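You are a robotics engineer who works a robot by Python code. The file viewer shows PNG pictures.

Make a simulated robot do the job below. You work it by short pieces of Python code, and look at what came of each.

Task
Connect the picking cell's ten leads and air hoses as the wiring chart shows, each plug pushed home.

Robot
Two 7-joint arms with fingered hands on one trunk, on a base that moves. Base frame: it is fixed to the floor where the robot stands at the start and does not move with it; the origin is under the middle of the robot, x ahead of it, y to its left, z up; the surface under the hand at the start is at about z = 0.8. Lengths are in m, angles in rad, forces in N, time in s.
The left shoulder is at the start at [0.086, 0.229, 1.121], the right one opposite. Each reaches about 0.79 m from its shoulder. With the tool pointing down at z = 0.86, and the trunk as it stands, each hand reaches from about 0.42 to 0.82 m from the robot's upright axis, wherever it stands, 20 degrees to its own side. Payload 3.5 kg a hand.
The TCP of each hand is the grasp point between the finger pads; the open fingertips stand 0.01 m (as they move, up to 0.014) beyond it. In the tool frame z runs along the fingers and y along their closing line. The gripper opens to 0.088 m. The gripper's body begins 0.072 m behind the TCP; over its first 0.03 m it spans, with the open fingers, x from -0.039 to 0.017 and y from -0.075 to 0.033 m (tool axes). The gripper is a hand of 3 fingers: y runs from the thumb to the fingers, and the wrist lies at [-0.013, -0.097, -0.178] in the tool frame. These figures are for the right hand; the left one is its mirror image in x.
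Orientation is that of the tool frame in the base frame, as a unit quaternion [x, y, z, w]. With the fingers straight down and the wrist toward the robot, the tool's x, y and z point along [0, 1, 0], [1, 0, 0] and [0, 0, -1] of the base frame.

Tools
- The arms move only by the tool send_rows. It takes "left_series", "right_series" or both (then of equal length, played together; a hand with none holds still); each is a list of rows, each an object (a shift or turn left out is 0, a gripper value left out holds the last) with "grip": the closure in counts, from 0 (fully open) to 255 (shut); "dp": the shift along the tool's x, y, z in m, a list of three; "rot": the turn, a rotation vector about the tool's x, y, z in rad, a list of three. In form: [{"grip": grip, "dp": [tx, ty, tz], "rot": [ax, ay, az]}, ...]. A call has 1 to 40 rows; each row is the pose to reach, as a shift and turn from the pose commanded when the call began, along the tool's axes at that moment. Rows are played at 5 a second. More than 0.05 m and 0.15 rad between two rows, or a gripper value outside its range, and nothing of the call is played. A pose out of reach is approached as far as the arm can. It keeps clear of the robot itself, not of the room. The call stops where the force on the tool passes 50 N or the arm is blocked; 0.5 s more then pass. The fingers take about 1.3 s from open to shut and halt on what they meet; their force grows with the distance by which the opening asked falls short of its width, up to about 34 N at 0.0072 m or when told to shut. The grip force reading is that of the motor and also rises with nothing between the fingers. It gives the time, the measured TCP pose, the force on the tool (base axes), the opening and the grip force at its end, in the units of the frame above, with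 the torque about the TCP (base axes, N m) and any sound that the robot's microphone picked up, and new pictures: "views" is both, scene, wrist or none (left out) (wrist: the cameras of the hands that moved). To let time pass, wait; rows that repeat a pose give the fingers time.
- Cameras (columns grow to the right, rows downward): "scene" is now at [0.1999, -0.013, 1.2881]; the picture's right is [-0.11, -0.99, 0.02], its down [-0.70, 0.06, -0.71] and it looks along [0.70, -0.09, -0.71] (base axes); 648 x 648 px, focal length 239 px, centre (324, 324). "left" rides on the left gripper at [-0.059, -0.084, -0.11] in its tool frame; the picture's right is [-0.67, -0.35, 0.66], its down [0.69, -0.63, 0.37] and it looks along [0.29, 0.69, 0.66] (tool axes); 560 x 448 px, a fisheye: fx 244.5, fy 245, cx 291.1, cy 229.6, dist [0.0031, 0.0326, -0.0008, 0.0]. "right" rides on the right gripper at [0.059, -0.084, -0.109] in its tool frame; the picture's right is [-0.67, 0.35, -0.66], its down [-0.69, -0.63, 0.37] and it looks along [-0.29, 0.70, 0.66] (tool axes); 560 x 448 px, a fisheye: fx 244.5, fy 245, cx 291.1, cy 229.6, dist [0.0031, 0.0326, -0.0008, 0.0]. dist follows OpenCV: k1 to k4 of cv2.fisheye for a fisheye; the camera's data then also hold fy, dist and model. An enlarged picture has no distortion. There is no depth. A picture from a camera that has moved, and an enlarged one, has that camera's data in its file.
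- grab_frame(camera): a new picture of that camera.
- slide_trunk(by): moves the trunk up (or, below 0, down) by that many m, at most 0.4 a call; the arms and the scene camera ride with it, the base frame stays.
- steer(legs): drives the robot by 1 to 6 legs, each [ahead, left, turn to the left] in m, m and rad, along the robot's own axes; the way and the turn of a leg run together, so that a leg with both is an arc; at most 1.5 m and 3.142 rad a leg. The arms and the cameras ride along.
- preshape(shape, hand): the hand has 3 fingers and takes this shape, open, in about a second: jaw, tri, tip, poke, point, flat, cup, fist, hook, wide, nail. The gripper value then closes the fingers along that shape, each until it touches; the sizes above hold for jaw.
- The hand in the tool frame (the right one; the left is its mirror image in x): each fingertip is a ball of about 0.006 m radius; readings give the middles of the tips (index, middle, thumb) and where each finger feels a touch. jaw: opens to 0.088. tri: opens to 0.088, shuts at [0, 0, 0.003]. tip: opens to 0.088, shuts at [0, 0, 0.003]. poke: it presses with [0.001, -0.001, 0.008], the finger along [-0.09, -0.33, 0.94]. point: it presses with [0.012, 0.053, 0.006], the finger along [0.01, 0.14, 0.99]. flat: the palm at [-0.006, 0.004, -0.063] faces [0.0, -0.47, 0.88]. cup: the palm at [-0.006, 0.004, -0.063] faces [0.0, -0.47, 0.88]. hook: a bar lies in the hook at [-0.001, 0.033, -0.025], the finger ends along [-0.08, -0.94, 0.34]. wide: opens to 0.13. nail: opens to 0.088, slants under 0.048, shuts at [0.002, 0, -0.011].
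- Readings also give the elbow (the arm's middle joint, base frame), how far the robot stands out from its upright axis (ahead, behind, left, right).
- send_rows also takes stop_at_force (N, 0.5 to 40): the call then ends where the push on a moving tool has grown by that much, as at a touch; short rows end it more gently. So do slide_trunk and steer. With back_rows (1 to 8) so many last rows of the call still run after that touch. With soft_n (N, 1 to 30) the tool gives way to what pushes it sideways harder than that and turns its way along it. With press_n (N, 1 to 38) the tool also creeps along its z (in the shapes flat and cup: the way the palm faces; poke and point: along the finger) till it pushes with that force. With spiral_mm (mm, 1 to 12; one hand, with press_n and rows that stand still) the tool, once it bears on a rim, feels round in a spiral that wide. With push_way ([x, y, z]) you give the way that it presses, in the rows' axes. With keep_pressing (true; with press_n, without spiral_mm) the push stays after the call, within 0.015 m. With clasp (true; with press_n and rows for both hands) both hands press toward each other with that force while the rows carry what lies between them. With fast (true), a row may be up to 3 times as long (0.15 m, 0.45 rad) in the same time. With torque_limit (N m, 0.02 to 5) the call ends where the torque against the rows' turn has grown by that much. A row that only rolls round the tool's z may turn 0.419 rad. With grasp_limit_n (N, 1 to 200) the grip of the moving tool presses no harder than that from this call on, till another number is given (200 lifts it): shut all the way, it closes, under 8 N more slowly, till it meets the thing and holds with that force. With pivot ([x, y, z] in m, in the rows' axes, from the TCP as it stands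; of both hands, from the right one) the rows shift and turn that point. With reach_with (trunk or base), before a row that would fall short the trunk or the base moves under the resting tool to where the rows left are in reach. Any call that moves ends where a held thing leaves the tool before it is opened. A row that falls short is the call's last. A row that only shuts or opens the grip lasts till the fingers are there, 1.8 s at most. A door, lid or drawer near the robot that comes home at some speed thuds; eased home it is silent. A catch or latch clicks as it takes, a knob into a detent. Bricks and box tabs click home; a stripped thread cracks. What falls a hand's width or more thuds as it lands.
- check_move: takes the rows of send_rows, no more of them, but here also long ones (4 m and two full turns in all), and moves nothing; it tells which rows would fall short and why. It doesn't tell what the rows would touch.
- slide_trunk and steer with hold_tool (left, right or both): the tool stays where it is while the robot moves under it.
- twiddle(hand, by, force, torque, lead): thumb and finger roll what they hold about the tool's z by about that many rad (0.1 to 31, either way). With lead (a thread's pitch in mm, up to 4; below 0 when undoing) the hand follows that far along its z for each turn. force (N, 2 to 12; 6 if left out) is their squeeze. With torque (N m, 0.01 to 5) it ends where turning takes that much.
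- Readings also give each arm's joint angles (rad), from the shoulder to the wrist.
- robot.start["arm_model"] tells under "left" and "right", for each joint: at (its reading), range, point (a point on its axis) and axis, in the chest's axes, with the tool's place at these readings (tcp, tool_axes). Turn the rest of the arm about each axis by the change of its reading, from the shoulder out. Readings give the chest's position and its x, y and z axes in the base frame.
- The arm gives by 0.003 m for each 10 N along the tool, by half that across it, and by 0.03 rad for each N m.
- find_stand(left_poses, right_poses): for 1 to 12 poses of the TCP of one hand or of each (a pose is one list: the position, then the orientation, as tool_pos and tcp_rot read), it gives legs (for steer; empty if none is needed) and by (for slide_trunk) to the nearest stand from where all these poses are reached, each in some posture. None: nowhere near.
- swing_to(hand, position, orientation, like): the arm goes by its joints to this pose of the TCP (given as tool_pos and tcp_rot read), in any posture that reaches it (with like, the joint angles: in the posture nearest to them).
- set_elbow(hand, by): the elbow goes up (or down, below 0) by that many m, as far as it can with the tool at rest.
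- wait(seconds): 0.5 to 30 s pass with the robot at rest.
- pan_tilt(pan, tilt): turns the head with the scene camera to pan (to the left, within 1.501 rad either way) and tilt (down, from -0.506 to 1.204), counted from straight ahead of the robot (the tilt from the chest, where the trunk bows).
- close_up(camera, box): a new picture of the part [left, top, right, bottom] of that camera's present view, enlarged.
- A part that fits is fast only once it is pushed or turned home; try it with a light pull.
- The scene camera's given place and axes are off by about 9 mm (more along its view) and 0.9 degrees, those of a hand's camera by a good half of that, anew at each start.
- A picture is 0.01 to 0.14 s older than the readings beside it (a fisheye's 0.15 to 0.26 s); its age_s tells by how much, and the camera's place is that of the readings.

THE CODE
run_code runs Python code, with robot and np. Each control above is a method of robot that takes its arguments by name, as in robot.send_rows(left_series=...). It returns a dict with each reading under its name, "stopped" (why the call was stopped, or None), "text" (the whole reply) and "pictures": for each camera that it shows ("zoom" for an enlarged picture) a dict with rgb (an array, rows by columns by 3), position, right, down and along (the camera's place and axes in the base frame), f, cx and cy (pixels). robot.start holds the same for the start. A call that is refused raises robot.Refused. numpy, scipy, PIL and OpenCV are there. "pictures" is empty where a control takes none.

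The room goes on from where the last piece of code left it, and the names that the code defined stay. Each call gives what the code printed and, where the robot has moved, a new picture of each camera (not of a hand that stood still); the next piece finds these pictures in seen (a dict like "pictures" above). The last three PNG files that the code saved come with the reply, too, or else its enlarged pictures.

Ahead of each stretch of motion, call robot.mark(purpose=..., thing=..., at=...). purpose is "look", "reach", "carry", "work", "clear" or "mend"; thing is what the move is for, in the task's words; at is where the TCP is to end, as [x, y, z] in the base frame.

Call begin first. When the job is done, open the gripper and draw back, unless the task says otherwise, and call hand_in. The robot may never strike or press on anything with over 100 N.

Request:
begin()

```text
The code runs in /workdir/runs/start0.
clock: 0.0
left_tool_pos: [0.4326, -0.0119, 1.3851]
left_tcp_rot: [0.707, 0.707, 0.001, 0.0]
left_ft_force: [0.3, -0.4, -0.2]
left_ft_torque: [-0.01, -0.01, 0.0]
left_width: 0.0876
left_gripper_force: 0.1
left_shape: jaw
left_fingertips: [[-0.0049, 0.0487, 0.0036], [0.0089, 0.0494, 0.0037], [0.0003, -0.0495, 0.0004]]
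left_joint angles: [2.829, 0.597, -1.475, 0.883, 2.752, -2.325, 1.777]
left_elbow: [0.2317, 0.2024, 1.3834]
right_tool_pos: [0.3987, -0.3965, 1.3966]
right_tcp_rot: [0.707, 0.707, 0.001, -0.001]
right_ft_force: [-0.1, 0.2, 0.1]
right_ft_torque: [0.01, 0.01, 0.02]
right_width: 0.0876
right_gripper_force: 0.1
right_shape: jaw
right_fingertips: [[0.0046, 0.0496, 0.0026], [-0.0093, 0.0496, 0.0034], [-0.0004, -0.0502, 0.0007]]
right_joint angles: [2.88, 1.456, -1.58, 1.079, 2.868, -2.662, 1.349]
right_elbow: [0.1679, -0.4373, 1.3223]
trunk travel left (down, up): [-0.173, 0.281]
robot x, y, heading: [0.0002, -0.0002, 0.002]
stands out: [0.496, 0.23, 0.286, 0.505]
chest position: [0.0351, -0.0017, 1.0932]
chest axes: [[0.9776, 0.0003, -0.2103], [0.0, 1.0, 0.0014], [0.2103, -0.0014, 0.9776]]
head pan, tilt: [-0.112, 0.572]
at 0 s; pictures: scene, right, left
```

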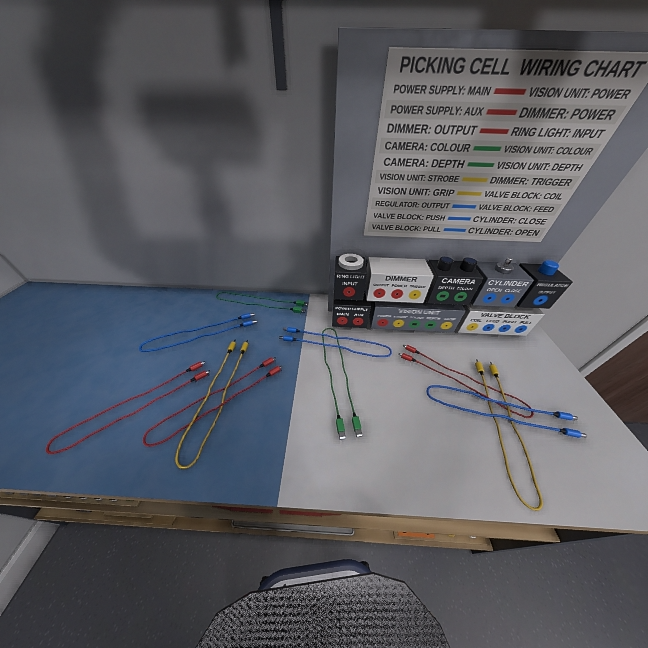

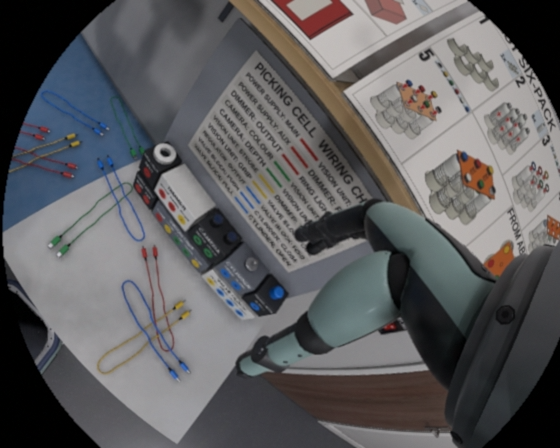

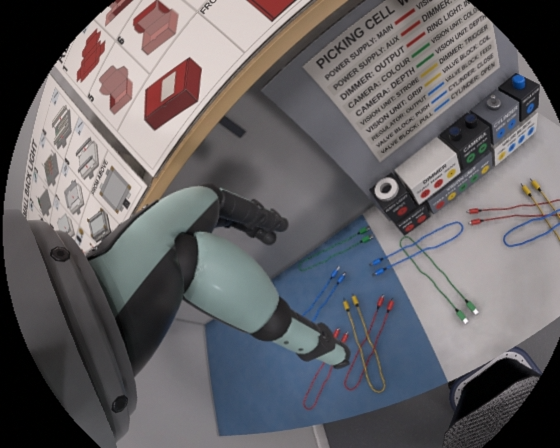

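```python
import json
from PIL import Image
print(robot.start.keys())
for k,v in robot.start.items():
    if k not in('pictures','text'): print(k, v)
for c,p in robot.start['pictures'].items():
    print(c,{k:v for k,v in p.items() if k!='rgb'})
def cu(cam,box,name):
    r=robot.close_up(camera=cam,box=box)
    p=r['pictures']['zoom']
    Image.fromarray(p['rgb']).save(name+'.png')
    return p
z1=cu('scene',[350,30,648,260],'z1')
z2=cu('scene',[325,240,465,350],'z2')
z3=cu('scene',[440,240,580,350],'z3')
print({k:v for k,v in z2.items() if k!='rgb'}, z2['rgb'].shape)
```

```text
dict_keys(['stopped', 'text', 'clock', 'left_tool_pos', 'left_tcp_rot', 'left_ft_force', 'left_ft_torque', 'left_width', 'left_gripper_force', 'left_shape', 'left_fingertips', 'left_joint angles', 'left_elbow', 'right_tool_pos', 'right_tcp_rot', 'right_ft_force', 'right_ft_torque', 'right_width', 'right_gripper_force', 'right_shape', 'right_fingertips', 'right_joint angles', 'right_elbow', 'trunk travel left (down, up)', 'robot x, y, heading', 'stands out', 'chest position', 'chest axes', 'head pan, tilt', 'pictures', 'arm_model'])
stopped None
clock 0.0
left_tool_pos [0.4326, -0.0119, 1.3851]
left_tcp_rot [0.707, 0.707, 0.001, 0.0]
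left_ft_force [0.3, -0.4, -0.2]
left_ft_torque [-0.01, -0.01, 0.0]
left_width 0.0876
left_gripper_force 0.1
left_shape jaw
left_fingertips [[-0.0049, 0.0487, 0.0036], [0.0089, 0.0494, 0.0037], [0.0003, -0.0495, 0.0004]]
left_joint angles [2.829, 0.597, -1.475, 0.883, 2.752, -2.325, 1.777]
left_elbow [0.2317, 0.2024, 1.3834]
right_tool_pos [0.3987, -0.3965, 1.3966]
right_tcp_rot [0.707, 0.707, 0.001, -0.001]
right_ft_force [-0.1, 0.2, 0.1]
right_ft_torque [0.01, 0.01, 0.02]
right_width 0.0876
right_gripper_force 0.1
right_shape jaw
right_fingertips [[0.0046, 0.0496, 0.0026], [-0.0093, 0.0496, 0.0034], [-0.0004, -0.0502, 0.0007]]
right_joint angles [2.88, 1.456, -1.58, 1.079, 2.868, -2.662, 1.349]
right_elbow [0.1679, -0.4373, 1.3223]
trunk travel left (down, up) [-0.173, 0.281]
robot x, y, heading [0.0002, -0.0002, 0.002]
stands out [0.496, 0.23, 0.286, 0.505]
chest position [0.0351, -0.0017, 1.0932]
chest axes [[0.9776, 0.0003, -0.2103], [0.0, 1.0, 0.0014], [0.2103, -0.0014, 0.9776]]
head pan, tilt [-0.112, 0.572]
arm_model {'left': {'at': [2.82988, 0.59638, -1.47428, 0.88296, 2.75204, -2.3246, 1.77692], 'range': [[-1.15192, 2.96706], [-0.40143, 2.56563], [-2.56563, 2.56563], [0.03491, 2.51327], [-2.86234, 2.86234], [-2.86234, 2.86234], [-3.00197, 3.00197]], 'point': [[0.0368, 0.1746, 0.0005], [0.0428, 0.2305, 0.0375], [0.0691, 0.2315, 0.124], [0.1302, 0.205, 0.326], [0.1534, 0.1536, 0.4036], [0.1889, 0.0048, 0.5236], [0.2305, 0.0047, 0.4877]], 'axis': [[0.0005, -0.9558, -0.2942], [-0.9527, -0.0899, 0.2905], [-0.2906, -0.0113, -0.9568], [0.9568, -0.0065, -0.2906], [-0.1822, 0.7655, -0.6171], [-0.9321, 0.1764, -0.3164], [-0.7577, 0.0021, 0.6526]], 'slides': [False, False, False, False, False, False, False], 'tcp': [0.3213, -0.0084, 0.3704], 'tool_axes': [[0.0001, 1.0, -0.003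], [0.9772, 0.0005, 0.2124], [0.2124, -0.003, -0.9772]]}, 'right': {'at': [2.88014, 1.45508, -1.57952, 1.07826, 2.86723, -2.66093, 1.34896], 'range': [[-1.15192, 2.96706], [-0.40143, 2.56563], [-2.56563, 2.56563], [0.03491, 2.51327], [-2.86234, 2.86234], [-2.86234, 2.86234], [-3.00197, 3.00197]], 'point': [[0.0367, -0.1715, 0.001], [0.0417, -0.2272, 0.0385], [0.0509, -0.2957, 0.0967], [0.0795, -0.4367, 0.2534], [0.1028, -0.4455, 0.346], [0.1539, -0.4042, 0.529], [0.1956, -0.4044, 0.4932]], 'axis': [[-0.0011, -0.9549, 0.2968], [0.9667, -0.077, -0.2441], [0.1024, -0.7578, 0.6445], [-0.9646, 0.0827, 0.2504], [0.2625, 0.212, 0.9413], [0.9296, -0.1912, 0.3152], [0.7586, -0.0021, -0.6516]], 'slides': [False, False, False, False, False, False, False], 'tcp': [0.2865, -0.392, 0.376], 'tool_axes': [[0.0013, 1.0, -0.0016], [0.9769, -0.001, 0.2137], [0.2137, -0.0018, -0.9769]]}}
scene {'position': array([ 0.1999, -0.013 ,  1.2881]), 'right': array([-0.1086, -0.9938,  0.0219]), 'down': array([-0.703 ,  0.0611, -0.7086]), 'along': array([ 0.7029, -0.0924, -0.7053]), 'f': 239.0, 'cx': 324.0, 'cy': 324.0, 'age_s': 0.021}
right {'position': array([ 0.3157, -0.3375,  1.5053]), 'right': array([ 0.3482, -0.6705,  0.6551]), 'down': array([-0.6301, -0.6848, -0.366 ]), 'along': array([ 0.6941, -0.2855, -0.661 ]), 'f': 244.5, 'cx': 291.1, 'cy': 229.6, 'fy': 245.0, 'dist': array([ 0.0031,  0.0326, -0.0008,  0.    ]), 'model': 'fisheye', 'age_s': 0.243}
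left {'position': array([ 0.3486, -0.0696,  1.4937]), 'right': array([-0.3493, -0.6695, -0.6556]), 'down': array([-0.6295,  0.6859, -0.3651]), 'along': array([ 0.6941,  0.2852, -0.661 ]), 'f': 244.5, 'cx': 291.1, 'cy': 229.6, 'fy': 245.0, 'dist': array([ 0.0031,  0.0326, -0.0008,  0.    ]), 'model': 'fisheye', 'age_s': 0.177}
{'position': array([ 0.1999, -0.013 ,  1.2881]), 'right': array([-0.1086, -0.9938,  0.0219]), 'down': array([-0.703 ,  0.0611, -0.7086]), 'along': array([ 0.7029, -0.0924, -0.7053]), 'f': 1106.3, 'cx': -4.6, 'cy': 458.2, 'age_s': 0.021} (648, 648, 3)
at 0 s; pictures: z1.png, z2.png, z3.png
```

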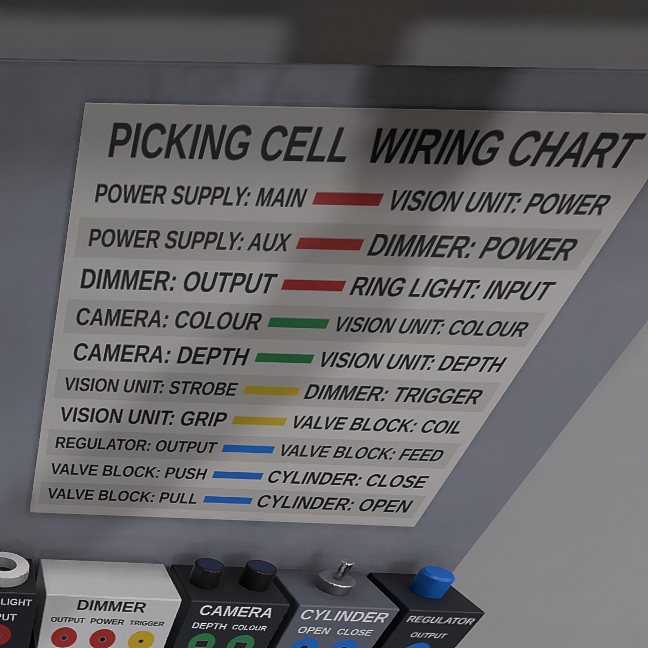

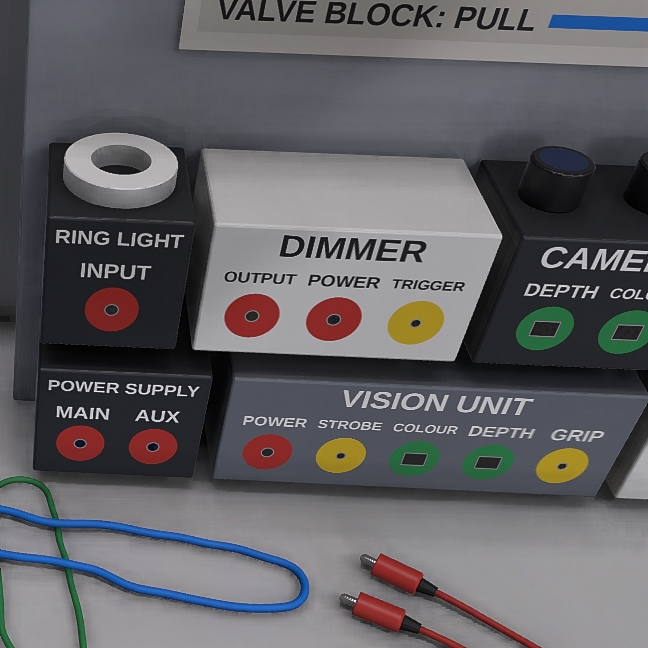

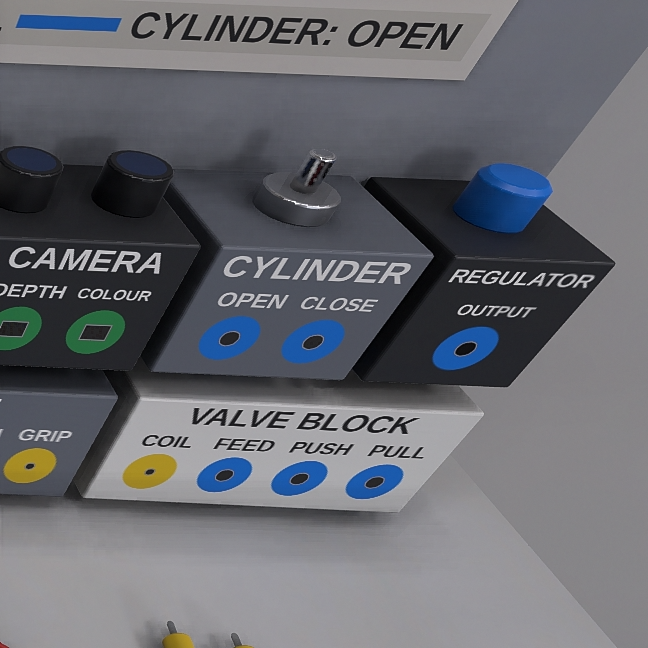

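```python
z4=cu('scene',[170,290,320,440],'z4')
z5=cu('scene',[300,320,440,460],'z5')
z6=cu('scene',[455,335,605,485],'z6')
```

```text
at 0 s; pictures: z4.png, z5.png, z6.png
```

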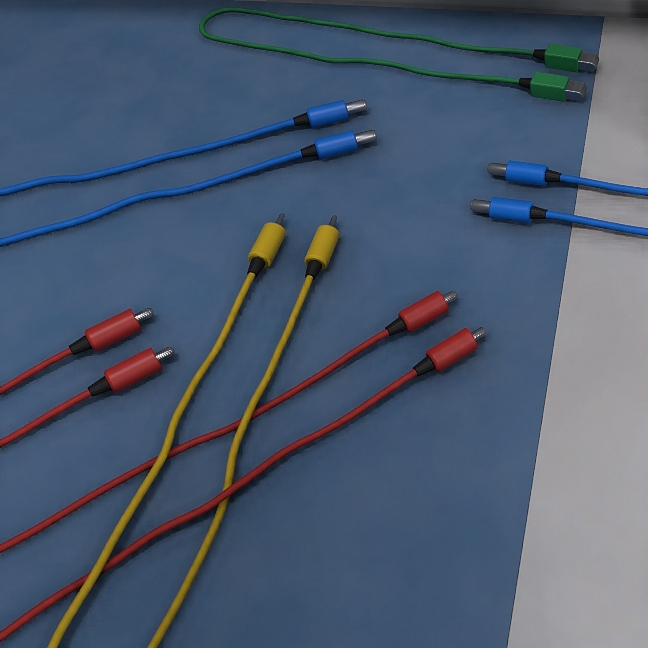

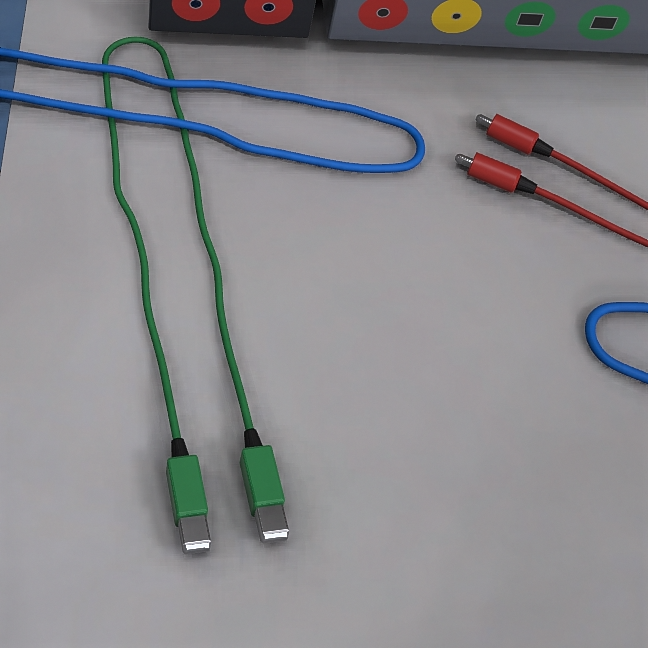

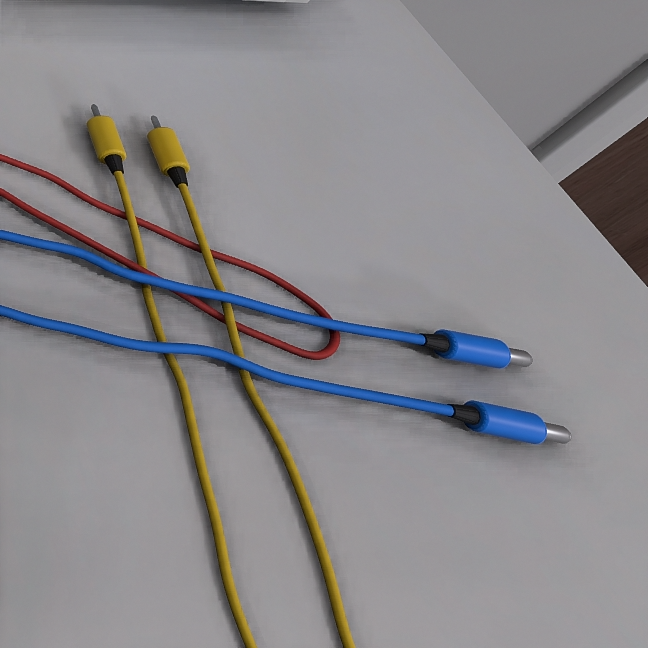

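```python
import cv2
from scipy.spatial.transform import Rotation as Rot
def ray(p,u,v):
    if p.get('model')=='fisheye':
        K=np.array([[p['f'],0,p['cx']],[0,p['fy'],p['cy']],[0,0,1.]])
        xd=(u-p['cx'])/p['f']; yd=(v-p['cy'])/p['fy']
        rd=np.hypot(xd,yd); th=rd; k=p['dist']
        for _ in range(30):
            th=rd/(1+k[0]*th**2+k[1]*th**4+k[2]*th**6+k[3]*th**8)
        d=np.array([np.sin(th)*xd/rd,np.sin(th)*yd/rd,np.cos(th)])
    else:
        d=np.array([(u-p['cx'])/p['f'],(v-p['cy'])/p['f'],1.])
    w=d[0]*np.array(p['right'])+d[1]*np.array(p['down'])+d[2]*np.array(p['along'])
    return np.array(p['position']),w/np.linalg.norm(w)
def proj(p,X):
    d=np.array(X)-p['position']
    c=np.array([d@p['right'],d@p['down'],d@p['along']])
    if p.get('model')=='fisheye':
        r=np.hypot(c[0],c[1]); th=np.arctan2(r,c[2]); k=p['dist']
        rd=th*(1+k[0]*th**2+k[1]*th**4+k[2]*th**6+k[3]*th**8)
        return np.array([p['cx']+p['f']*rd*c[0]/r,p['cy']+p['fy']*rd*c[1]/r])
    return np.array([p['cx']+p['f']*c[0]/c[2],p['cy']+p['f']*c[1]/c[2]])
def onz(p,u,v,z):
    o,d=ray(p,u,v); return o+d*(z-o[2])/d[2]
def tri(obs):
    A=np.zeros((3,3));b=np.zeros(3);rs=[]
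    for p,u,v in obs:
        o,d=ray(p,u,v);M=np.eye(3)-np.outer(d,d);A+=M;b+=M@o;rs.append((o,M))
    X=np.linalg.solve(A,b)
    return X,[np.linalg.norm(M@(X-o)) for o,M in rs]
np.set_printoptions(precision=4,suppress=True,linewidth=160)
r1=cu('right',[120,130,240,270],'r1')
r2=cu('right',[180,215,300,335],'r2')
l1=cu('left',[365,70,545,250],'l1')
for p in (r1,r2,l1): print({k:v for k,v in p.items() if k!='rgb'}, p['rgb'].shape)
```

```text
{'position': array([ 0.3157, -0.3375,  1.5053]), 'right': array([ 0.3482, -0.6705,  0.6551]), 'down': array([-0.6301, -0.6848, -0.366 ]), 'along': array([ 0.6941, -0.2855, -0.661 ]), 'f': 786.4, 'cx': 711.8, 'cy': 404.3, 'age_s': 0.243} (560, 560, 3)
{'position': array([ 0.3157, -0.3375,  1.5053]), 'right': array([ 0.3482, -0.6705,  0.6551]), 'down': array([-0.6301, -0.6848, -0.366 ]), 'along': array([ 0.6941, -0.2855, -0.661 ]), 'f': 1001.1, 'cx': 520.9, 'cy': 65.4, 'age_s': 0.243} (560, 560, 3)
{'position': array([ 0.3486, -0.0696,  1.4937]), 'right': array([-0.3493, -0.6695, -0.6556]), 'down': array([-0.6295,  0.6859, -0.3651]), 'along': array([ 0.6941,  0.2852, -0.661 ]), 'f': 246.7, 'cx': 30.9, 'cy': 528.8, 'age_s': 0.177} (560, 560, 3)
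at 0 s; pictures: r1.png, r2.png, l1.png
```

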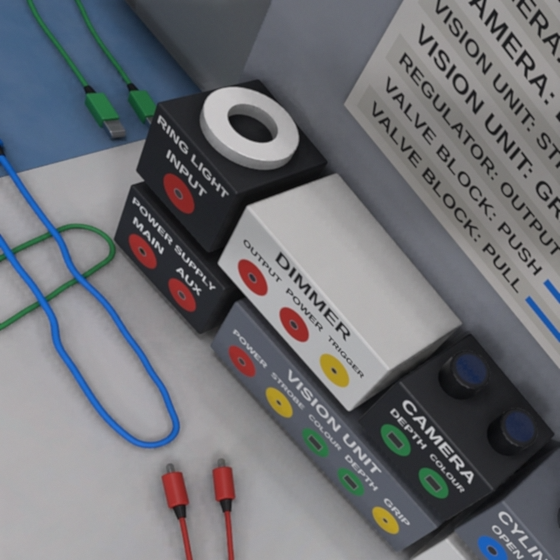

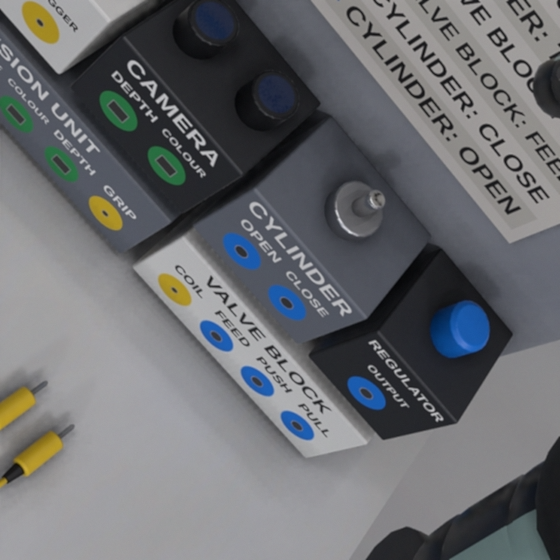

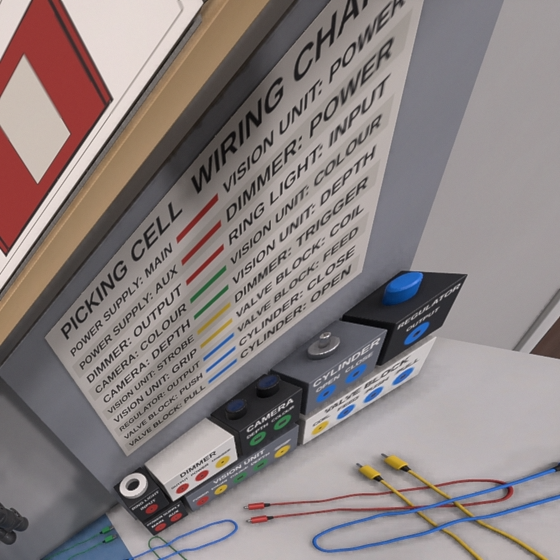

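```python
S_sc={'RING':(z2,111,309),'D_OUT':(z2,251,315),'D_POW':(z2,333,319),'D_TRIG':(z2,415,323),'C_DEP':(z2,545,328),'C_COL':(z2,626,332),
'MAIN':(z2,80,443),'AUX':(z2,152,446),'V_POW':(z2,267,452),'V_STR':(z2,340,455),'V_COL':(z2,414,459),'V_DEP':(z2,488,462),'V_GRIP':(z2,562,466),
'OPEN':(z3,229,338),'CLOSE':(z3,313,342),'REG':(z3,465,349),'COIL':(z3,149,471),'FEED':(z3,224,474),'PUSH':(z3,299,478),'PULL':(z3,374,482)}
S_r={'RING':(r1,178,193),'D_OUT':(r1,252,277),'D_POW':(r1,293,323),'D_TRIG':(r1,334,371),'C_DEP':(r1,395,440),'C_COL':(r1,433,483),
'MAIN':(r1,142,251),'AUX':(r1,181,294),'V_POW':(r1,241,361),'V_STR':(r1,278,402),'V_COL':(r1,314,442),'V_DEP':(r1,350,482),'V_GRIP':(r1,385,521),
'OPEN':(r2,241,252),'CLOSE':(r2,286,302),'REG':(r2,366,393),'COIL':(r2,175,289),'FEED':(r2,216,336),'PUSH':(r2,257,381),'PULL':(r2,297,425)}
SK={}
for k in S_sc:
    X,e=tri([S_sc[k],S_r[k]]); SK[k]=X; print(k,X,np.array(e))
l2=cu('left',[365,160,455,250],'l2')
l3=cu('left',[450,70,550,190],'l3')
l4=cu('left',[320,215,420,345],'l4')
```

```text
RING [ 0.6759 -0.135   0.9229] [0.0025 0.0025]
D_OUT [ 0.6641 -0.2104  0.9229] [0.0021 0.0021]
D_POW [ 0.6568 -0.2538  0.9234] [0.0025 0.0025]
D_TRIG [ 0.6503 -0.2986  0.9221] [0.0017 0.0017]
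C_DEP [ 0.6388 -0.3671  0.9232] [0.0016 0.0016]
C_COL [ 0.6328 -0.4111  0.9221] [0.0013 0.0013]
MAIN [ 0.6754 -0.1253  0.8227] [0.0027 0.0027]
AUX [ 0.6684 -0.1685  0.8231] [0.0025 0.0025]
V_POW [ 0.6573 -0.2374  0.8228] [0.0023 0.0023]
V_STR [ 0.6504 -0.2809  0.823 ] [0.002 0.002]
V_COL [ 0.643  -0.3246  0.8233] [0.0022 0.0022]
V_DEP [ 0.6363 -0.3689  0.823 ] [0.0017 0.0017]
V_GRIP [ 0.6297 -0.4132  0.8221] [0.0015 0.0015]
OPEN [ 0.6208 -0.4821  0.9226] [0.001 0.001]
CLOSE [ 0.6137 -0.5254  0.9231] [0.0015 0.0015]
REG [ 0.6014 -0.606   0.9224] [0.0011 0.0011]
COIL [ 0.6194 -0.484   0.8221] [0.0016 0.0016]
FEED [ 0.6116 -0.5274  0.8231] [0.0012 0.0012]
PUSH [ 0.6047 -0.5714  0.8228] [0.0013 0.0013]
PULL [ 0.5979 -0.6154  0.8225] [0.0014 0.0014]
at 0 s; pictures: l2.png, l3.png, l4.png
```

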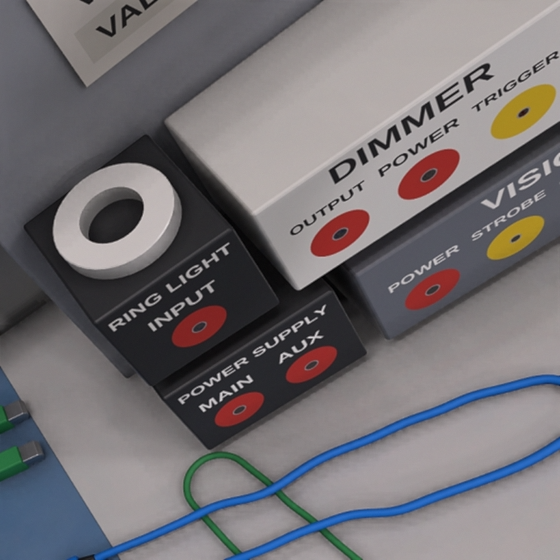

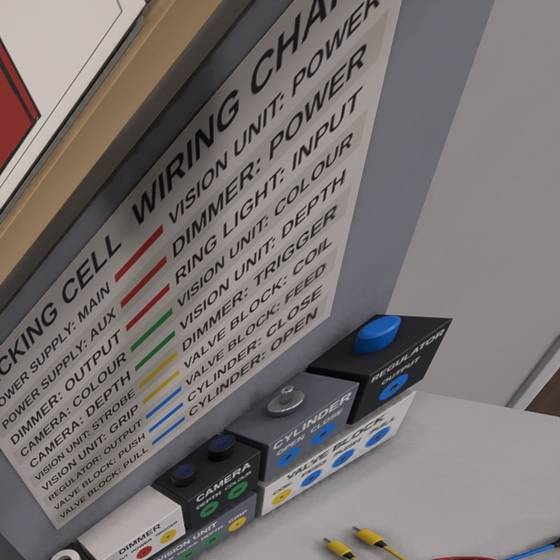

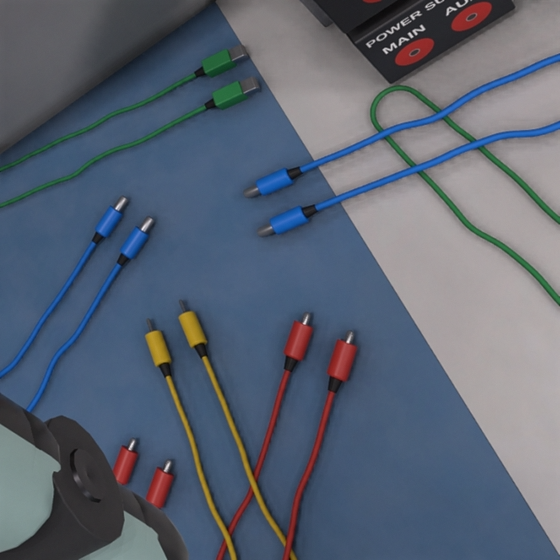

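```python
P_sc={'G2a':((z4,597,63),(z4,534,55)),'G2b':((z4,585,92),(z4,520,83)),'B1a':((z4,367,104),(z4,294,122)),'B1b':((z4,376,135),(z4,303,153)),
'B2a':((z4,488,169),(z4,560,178)),'B2b':((z4,471,205),(z4,547,214)),'Y1a':((z4,282,214),(z4,253,274)),'Y1b':((z4,334,216),(z4,311,276)),
'R2a':((z4,456,295),(z4,387,331)),'R2b':((z4,485,331),(z4,416,371))}
P_l={'G2a':((l4,246,51),(l4,196,73)),'G2b':((l4,257,84),(l4,206,106)),'B1a':((l4,126,198),(l4,95,241)),'B1b':((l4,151,218),(l4,120,263)),
'B2a':((l4,247,193),(l4,300,171)),'B2b':((l4,259,234),(l4,315,207)),'Y1a':((l4,151,319),(l4,168,376)),'Y1b':((l4,183,300),(l4,204,356)),
'R2a':((l4,308,313),(l4,288,370)),'R2b':((l4,352,332),(l4,333,391))}
for k in P_sc:
    a,e=tri([P_sc[k][0],P_l[k][0]]);b,e2=tri([P_sc[k][1],P_l[k][1]])
    print(k,a,b,np.linalg.norm(a-b).round(4),np.round(e[0],4))
S_l={'RING':(l2,199,326),'D_OUT':(l2,340,233),'D_POW':(l2,429,174),'D_TRIG':(l2,523,112),'MAIN':(l2,239,409),'AUX':(l2,311,364),'V_POW':(l2,432,289),'V_STR':(l2,515,238)}
for k in S_l:
    print(k,tri([S_l[k],S_r[k]]),tri([S_l[k],S_sc[k]]))
r3=cu('right',[115,285,215,385],'r3')
r4=cu('right',[20,115,150,265],'r4')
r5=cu('right',[330,0,560,230],'r5')
```

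```text
G2a [ 0.8381 -0.0314  0.7511] [0.8655 0.019  0.7401] 0.0585 0.0082
G2b [ 0.802  -0.0192  0.7533] [0.8267 0.031  0.7444] 0.0567 0.0088
B1a [0.8073 0.1477 0.7483] [0.7988 0.202  0.7413] 0.0555 0.0083
B1b [0.7741 0.1384 0.7464] [0.7607 0.1898 0.745 ] 0.0532 0.0084
B2a [0.7308 0.0534 0.7465] [0.7097 0.0031 0.7553] 0.0552 0.007
B2b [0.6914 0.0651 0.7527] [0.6778 0.0134 0.7538] 0.0535 0.0081
Y1a [0.6965 0.1927 0.7494] [0.6479 0.2063 0.7465] 0.0505 0.0063
Y1b [0.6906 0.157  0.7505] [0.6412 0.1678 0.7486] 0.0506 0.0065
R2a [0.6153 0.073  0.7515] [0.59   0.1139 0.7526] 0.048 0.0081
R2b [0.5823 0.0537 0.7562] [0.5577 0.0939 0.7549] 0.0472 0.0082
RING (array([ 0.6915, -0.1288,  0.9135]), [np.float64(0.006306105684660243), np.float64(0.006306105684660011)]) (array([ 0.7037, -0.137 ,  0.9013]), [np.float64(0.00682038859022178), np.float64(0.006820388590221747)])
D_OUT (array([ 0.6788, -0.2064,  0.9134]), [np.float64(0.005934472369900167), np.float64(0.005934472369900147)]) (array([ 0.6886, -0.2156,  0.9035]), [np.float64(0.006528135583232767), np.float64(0.006528135583232706)])
D_POW (array([ 0.6705, -0.2509,  0.9153]), [np.float64(0.005603803230465167), np.float64(0.005603803230465451)]) (array([ 0.6805, -0.2614,  0.904 ]), [np.float64(0.0064316514423957355), np.float64(0.006431651442395768)])
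D_TRIG (array([ 0.665 , -0.2969,  0.911 ]), [np.float64(0.005840885102525746), np.float64(0.00584088510252569)]) (array([ 0.6721, -0.3065,  0.9048]), [np.float64(0.006468636468350675), np.float64(0.006468636468350603)])
MAIN (array([ 0.6938, -0.118 ,  0.8078]), [np.float64(0.007131284883448572), np.float64(0.007131284883448486)]) (array([ 0.7073, -0.1269,  0.7915]), [np.float64(0.007842079848132484), np.float64(0.007842079848132462)])
AUX (array([ 0.6857, -0.1629,  0.8095]), [np.float64(0.0069635645515993775), np.float64(0.006963564551599167)]) (array([ 0.6987, -0.1728,  0.7932]), [np.float64(0.007528647294782247), np.float64(0.007528647294782202)])
V_POW (array([ 0.6746, -0.2336,  0.808 ]), [np.float64(0.006866461003869335), np.float64(0.006866461003869514)]) (array([ 0.6851, -0.2446,  0.7952]), [np.float64(0.007687721072407753), np.float64(0.007687721072407712)])
V_STR (array([ 0.6672, -0.2785,  0.8077]), [np.float64(0.006603940509027939), np.float64(0.006603940509028051)]) (array([ 0.6757, -0.2894,  0.7979]), [np.float64(0.007512982430732762), np.float64(0.007512982430732723)])
at 0 s; pictures: r3.png, r4.png, r5.png
```

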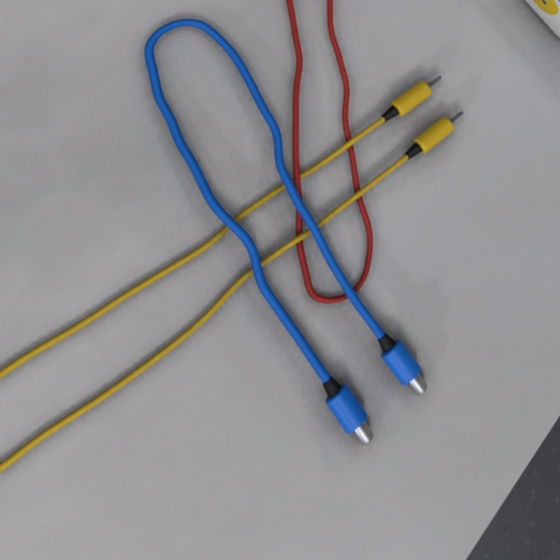

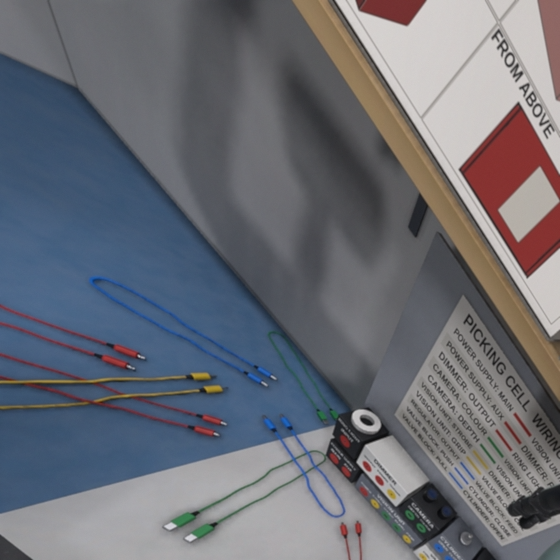

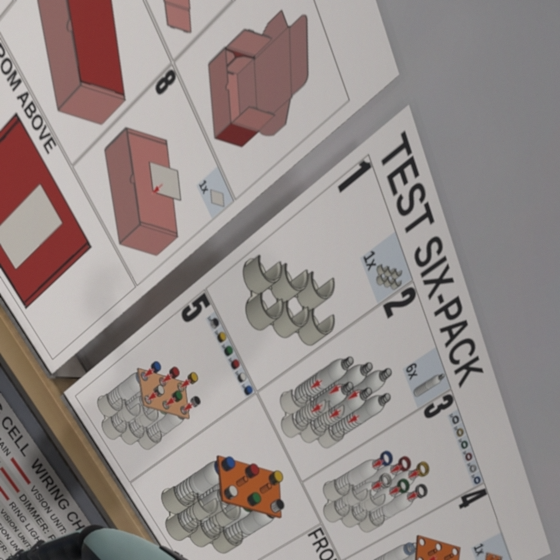

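```python
import time, os
print(os.cpu_count())
z7=cu('scene',[395,275,475,355],'z7')
z8=cu('scene',[392,330,512,400],'z8')
z9=cu('scene',[320,400,380,450],'z9')
for p in (z7,z8,z9): print({k:v for k,v in p.items() if k in('f','cx','cy')}, p['rgb'].shape)
```

```text
2
{'f': 1936.0, 'cx': -575.1, 'cy': 396.9} (648, 648, 3)
{'f': 1290.7, 'cx': -367.2, 'cy': 102.6} (648, 648, 3)
{'f': 2581.3, 'cx': 43.2, 'cy': -766.8} (648, 648, 3)
at 0 s; pictures: z7.png, z8.png, z9.png
```

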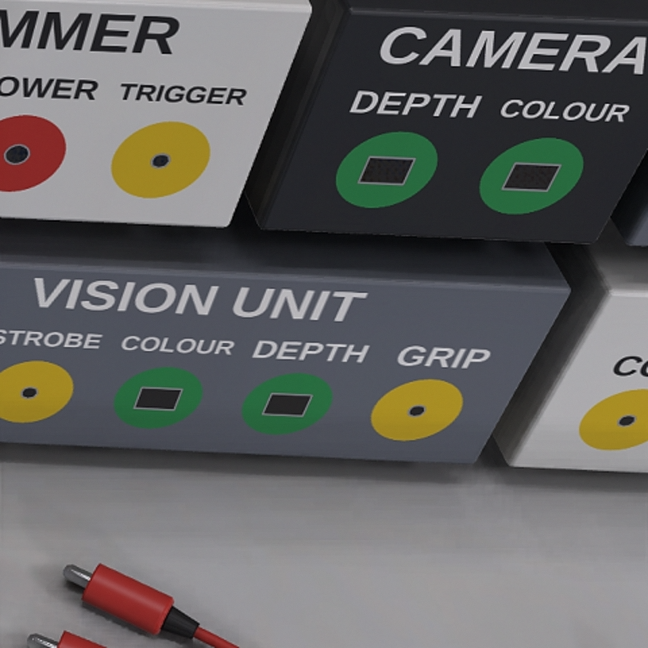

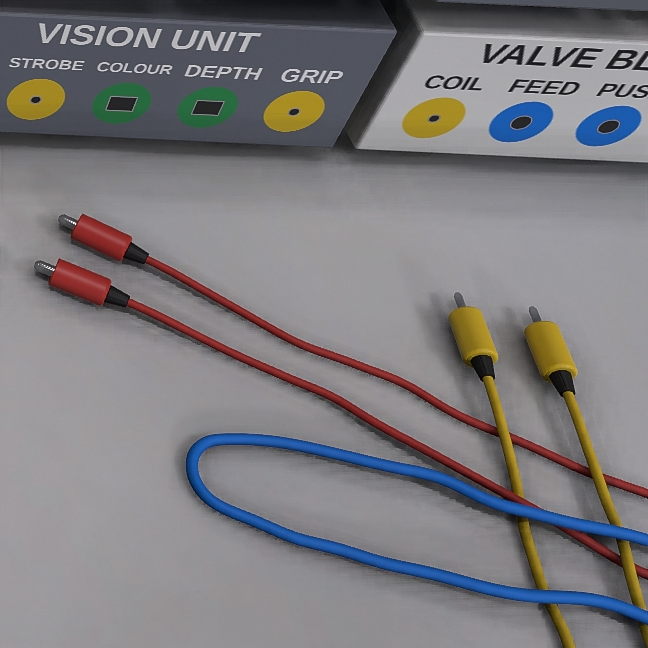

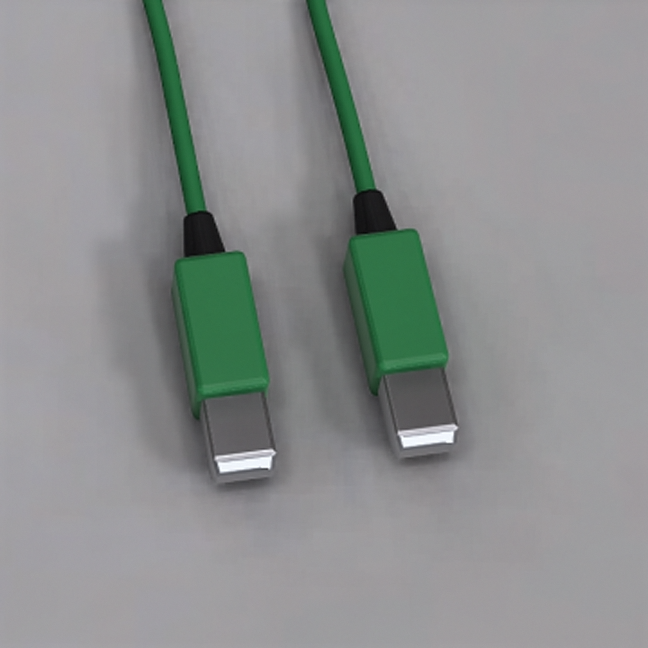

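```python
lib=r'''
import numpy as np, cv2, pickle
from PIL import Image, ImageDraw
from scipy.spatial.transform import Rotation as Rot
from scipy.optimize import least_squares
from scipy.ndimage import map_coordinates, gaussian_filter1d
CAL={'scene':np.zeros(6),'left':np.zeros(6),'right':np.zeros(6)}
def nomR(p):
    R=np.array([p['right'],p['down'],p['along']],float).T
    U,_,Vt=np.linalg.svd(R); return U@Vt
def campose(p,cal=None,extra=None):
    c=(CAL if cal is None else cal)[p['cam']]
    if '_R' not in p: p['_R']=nomR(p)
    R0=p['_R']
    R=R0@Rot.from_rotvec(c[:3]).as_matrix(); t=np.array(p['position'])+R0@c[3:]
    e=p.get('fix') if extra is None else extra
    if e is not None:
        t=t+R@e[3:]; R=R@Rot.from_rotvec(e[:3]).as_matrix()
    return R,t
def cproj(p,c):
    c=np.asarray(c)
    if p.get('model')=='fisheye':
        r=np.hypot(c[...,0],c[...,1])+1e-12; th=np.arctan2(r,c[...,2]); k=p['dist']
        rd=th*(1+k[0]*th**2+k[1]*th**4+k[2]*th**6+k[3]*th**8)
        return np.stack([p['cx']+p['f']*rd*c[...,0]/r,p['cy']+p['fy']*rd*c[...,1]/r],-1)
    return np.stack([p['cx']+p['f']*c[...,0]/c[...,2],p['cy']+p['f']*c[...,1]/c[...,2]],-1)
def cray(p,u,v):
    if p.get('model')=='fisheye':
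        xd=(u-p['cx'])/p['f']; yd=(v-p['cy'])/p['fy']
        rd=np.hypot(xd,yd)+1e-12; th=rd; k=p['dist']
        for _ in range(40): th=rd/(1+k[0]*th**2+k[1]*th**4+k[2]*th**6+k[3]*th**8)
        return np.array([np.sin(th)*xd/rd,np.sin(th)*yd/rd,np.cos(th)])
    d=np.array([(u-p['cx'])/p['f'],(v-p['cy'])/p['f'],1.]); return d/np.linalg.norm(d)
def proj(p,X):
    R,t=campose(p); return cproj(p,(np.asarray(X)-t)@R)
def ray(p,u,v):
    R,t=campose(p); return t,R@cray(p,u,v)
def onz(p,u,v,z):
    o,d=ray(p,u,v); return o+d*(z-o[2])/d[2]
def tri(obs):
    A=np.zeros((3,3));b=np.zeros(3);rs=[]
    for p,u,v in obs:
        o,d=ray(p,u,v);M=np.eye(3)-np.outer(d,d);A+=M;b+=M@o;rs.append((o,M))
    X=np.linalg.solve(A,b)
    return X,np.array([np.linalg.norm(M@(X-o)) for o,M in rs])
def sample(p,X):
    uv=proj(p,X)-p.get('off',0.5)
    R,t=campose(p); front=((np.asarray(X)-t)@R)[...,2]>(-0.02 if p.get('model')=='fisheye' else 0.005)
    im=p['rgb']
    out=np.stack([map_coordinates(im[...,i].astype(np.float32),[uv[...,1],uv[...,0]],order=1,cval=0) for i in range(3)],-1)
    return out*front[...,None]
def rect(p,O,ex,ey,w,h,res):
    a=(np.arange(int(round(w/res)))+.5)*res-w/2; b=(np.arange(int(round(h/res)))+.5)*res-h/2
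    X=np.asarray(O)+a[None,:,None]*np.asarray(ex)+b[:,None,None]*np.asarray(ey)
    return sample(p,X).clip(0,255).astype(np.uint8)
def save(a,name): Image.fromarray(a).save(name+'.png')
'''
open('lib1.py','w').write(lib); exec(lib)
for p in (z1,z2,z3,z4,z5,z6,z7,z8,z9): p['cam']='scene'; p['shot']='s0'
for p in (r1,r2,r3,r4,r5): p['cam']='right'; p['shot']='r0'
for p in (l1,l2,l3,l4): p['cam']='left'; p['shot']='l0'
P0=robot.start['pictures']
for c in P0: P0[c]['cam']=c; P0[c]['shot']=c[0]+'0'
NAMES=list(S_sc)
UP={k:(SK[k][2]>0.87) for k in NAMES}
COLR={k:('r' if k in('RING','D_OUT','D_POW','MAIN','AUX','V_POW') else 'y' if k in('D_TRIG','V_STR','V_GRIP','COIL') else 'g' if k in('C_DEP','C_COL','V_COL','V_DEP') else 'b') for k in NAMES}
# panel params: yaw, d_low, d_up, z_low, z_up, s_i
def panel_axes(yaw): return np.array([np.cos(yaw),np.sin(yaw),0]),np.array([np.sin(yaw),-np.cos(yaw),0])
def sockets(pp):
    n,s=panel_axes(pp[0])
    return {k:n*pp[2 if UP[k] else 1]+s*pp[5+i]+np.array([0,0,pp[4 if UP[k] else 3]]) for i,k in enumerate(NAMES)}
n,s=panel_axes(-0.157)
PP=np.r_[-0.157,SK['MAIN']@n,SK['RING']@n,0.823,0.923,[SK[k]@s for k in NAMES]]
OBS=[]  # (pic,name,u,v,sigma_rad)
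for D in (S_sc,S_r,S_l):
    for k,(p,u,v) in D.items(): OBS.append((p,k,u+.5,v+.5,1.5/p['f']))
PTS={}
extra={'Y2a':[((z6,94,104),(z6,119,173)),((r3,440,78),(r3,384,119))],'Y2b':[((z6,154,116),(z6,182,186)),((r3,462,113),(r3,408,156))],
'B3a':[((z6,533,360),(z6,425,340)),((r3,424,393),(r3,382,337))],'B3b':[((z6,571,437),(z6,453,410)),((r3,370,443),(r3,327,380))],
'R3a':[((z8,59,219),(z8,148,258)),((r1,221,459),(r1,225,510))],'R3b':[((z8,35,265),(z8,129,301)),((r1,169,464),(r1,181,517))]}
for k in P_sc: extra[k]=[P_sc[k],P_l[k]]
for k,vs in extra.items():
    for j,nm in enumerate(('tip','tail')):
        o=[v[j] for v in vs]
        PTS[k+nm]=tri(o)[0]
        for p,u,v in o: OBS.append((p,k+nm,u+.5,v+.5,2.0/p['f']))
ZP=0.78
def BA(verbose=True,shot_sig=(0.0006,0.0002)):
    global PP,ZP
    cams=['scene','left','right']; pk=list(PTS)
    shots=sorted({o[0]['shot'] for o in OBS})
    x0=np.r_[np.concatenate([CAL[c] for c in cams]),PP,ZP,np.concatenate([PTS[k] for k in pk]),np.zeros(6*len(shots))]
    np_=len(PP); o1=18+np_+1; o2=o1+3*len(pk)
    rays=np.array([cray(o[0],o[2],o[3]) for o in OBS]); sig=np.array([o[4] for o in OBS])
    e1=np.cross(rays,[0,1,0]); e1/=np.linalg.norm(e1,axis=1)[:,None]; e2=np.cross(rays,e1)
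    allk=NAMES+pk; idx=np.array([allk.index(o[1]) for o in OBS]); si=np.array([shots.index(o[0]['shot']) for o in OBS])
    rep={o[0]['shot']:o[0] for o in OBS}
    def f(x):
        cal={c:x[6*i:6*i+6] for i,c in enumerate(cams)}
        sk=sockets(x[18:18+np_]); X=np.vstack([[sk[k] for k in NAMES],x[o1:o2].reshape(-1,3)])
        ex=x[o2:].reshape(-1,6)
        Rt=[campose(rep[s_],cal,ex[i]) for i,s_ in enumerate(shots)]
        R=np.array([a for a,b in Rt])[si]; t=np.array([b for a,b in Rt])[si]
        c=np.einsum('ni,nij->nj',X[idx]-t,R); c/=np.linalg.norm(c,axis=1)[:,None]
        r=np.r_[(c*e1).sum(1)/sig,(c*e2).sum(1)/sig]
        r=np.sign(r)*np.sqrt(2*4*(np.sqrt(1+r*r/4)-1))
        pr=[cal['scene']/np.r_[[.009]*3,.004,.004,.007],cal['left']/np.r_[[.005]*3,.0025,.0025,.004],cal['right']/np.r_[[.005]*3,.0025,.0025,.004]]
        zz=np.array([x[o1+3*i+2]-x[o1-1] for i,k in enumerate(pk) if k.endswith(('tip','tail'))])/0.0015
        return np.r_[r,np.concatenate(pr),zz,(ex/np.r_[[shot_sig[0]]*3,[shot_sig[1]]*3]).ravel(),(x[19]-x[20])/0.002]
    so=least_squares(f,x0,x_scale=0.001,method='lm')
    x=so.x
    for i,c in enumerate(cams): CAL[c]=x[6*i:6*i+6]
    PP=x[18:18+np_]; ZP=x[o1-1]
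    for i,k in enumerate(pk): PTS[k]=x[o1+3*i:o1+3*i+3]
    SK.update(sockets(PP))
    cov=np.linalg.inv(so.jac.T@so.jac); sd=np.sqrt(np.diag(cov))
    if verbose:
        r=so.fun[:2*len(OBS)]
        print('rms',np.sqrt((r**2).mean()),'n',len(OBS))
        for i,c in enumerate(cams): print(c,CAL[c],'+-',sd[6*i:6*i+6])
        print('panel',PP[:5],'+-',sd[18:24],'ZP',round(ZP,4),round(sd[o1-1],4))
    return so,shots,x[o2:].reshape(-1,6)
so,_,_=BA()
print(dict(zip(NAMES,PP[5:].round(4).tolist())))
for k in extra: 
    d=PTS[k+'tip']-PTS[k+'tail']; print(k,PTS[k+'tip'],PTS[k+'tail'],round(np.linalg.norm(d),4),round(np.degrees(np.arctan2(d[1],d[0])),1))
```

```text
rms 0.2627460834223964 n 112
scene [ 0.0146 -0.0038  0.0054 -0.0036  0.0001 -0.0027] +- [0.0044 0.0041 0.0028 0.003  0.0033 0.003 ]
left [-0.0032  0.0081 -0.002   0.0023  0.0001 -0.0017] +- [0.0038 0.0039 0.0035 0.0022 0.0022 0.0029]
right [ 0.0034  0.0033  0.0029  0.001  -0.0014  0.0009] +- [0.0039 0.0041 0.0036 0.0023 0.0022 0.0031]
panel [-0.1621  0.6956  0.6961  0.8238  0.9253] +- [0.0042 0.0063 0.006  0.0095 0.0079 0.0039] ZP 0.7934 0.0096
{'RING': 0.0208, 'D_OUT': 0.0978, 'D_POW': 0.1425, 'D_TRIG': 0.1873, 'C_DEP': 0.2575, 'C_COL': 0.3016, 'MAIN': 0.0106, 'AUX': 0.055, 'V_POW': 0.1252, 'V_STR': 0.1697, 'V_COL': 0.2144, 'V_DEP': 0.2593, 'V_GRIP': 0.3041, 'OPEN': 0.374, 'CLOSE': 0.4182, 'REG': 0.4993, 'COIL': 0.3756, 'FEED': 0.4203, 'PUSH': 0.4649, 'PULL': 0.5093}
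Y2a [ 0.5375 -0.4583  0.7934] [ 0.49   -0.4446  0.7933] 0.0494 -16.1
Y2b [ 0.5258 -0.4898  0.7934] [ 0.4787 -0.4761  0.7931] 0.0491 -16.2
B3a [ 0.3652 -0.5877  0.7934] [ 0.3798 -0.5401  0.7938] 0.0498 -107.0
B3b [ 0.3294 -0.5735  0.7933] [ 0.3462 -0.5254  0.7939] 0.0509 -109.3
R3a [ 0.6032 -0.2808  0.793 ] [ 0.5729 -0.3147  0.7939] 0.0454 48.3
R3b [ 0.5751 -0.2583  0.7931] [ 0.5487 -0.2955  0.7936] 0.0456 54.6
G2a [ 0.8025 -0.032   0.7935] [0.819  0.0146 0.793 ] 0.0495 -109.6
G2b [ 0.7701 -0.0207  0.7935] [0.7864 0.0259 0.7931] 0.0494 -109.3
B1a [0.7709 0.1351 0.7935] [0.7577 0.1837 0.7933] 0.0504 -74.7
B1b [0.7385 0.126  0.7934] [0.7249 0.1735 0.7934] 0.0494 -74.0
B2a [0.6983 0.0473 0.7932] [0.6842 0.0006 0.7935] 0.0488 73.2
B2b [0.6652 0.0587 0.7935] [0.653  0.0101 0.7933] 0.0501 76.0
Y1a [0.6679 0.1779 0.7936] [0.6206 0.1891 0.7934] 0.0486 -13.3
Y1b [0.6631 0.1447 0.7936] [0.6155 0.1539 0.7934] 0.0484 -10.9
R2a [0.5928 0.066  0.7933] [0.5696 0.1046 0.7935] 0.045 -59.0
R2b [0.564  0.0484 0.7935] [0.5401 0.0862 0.7935] 0.0447 -57.7
at 0 s; pictures: none, as the robot has not moved
```

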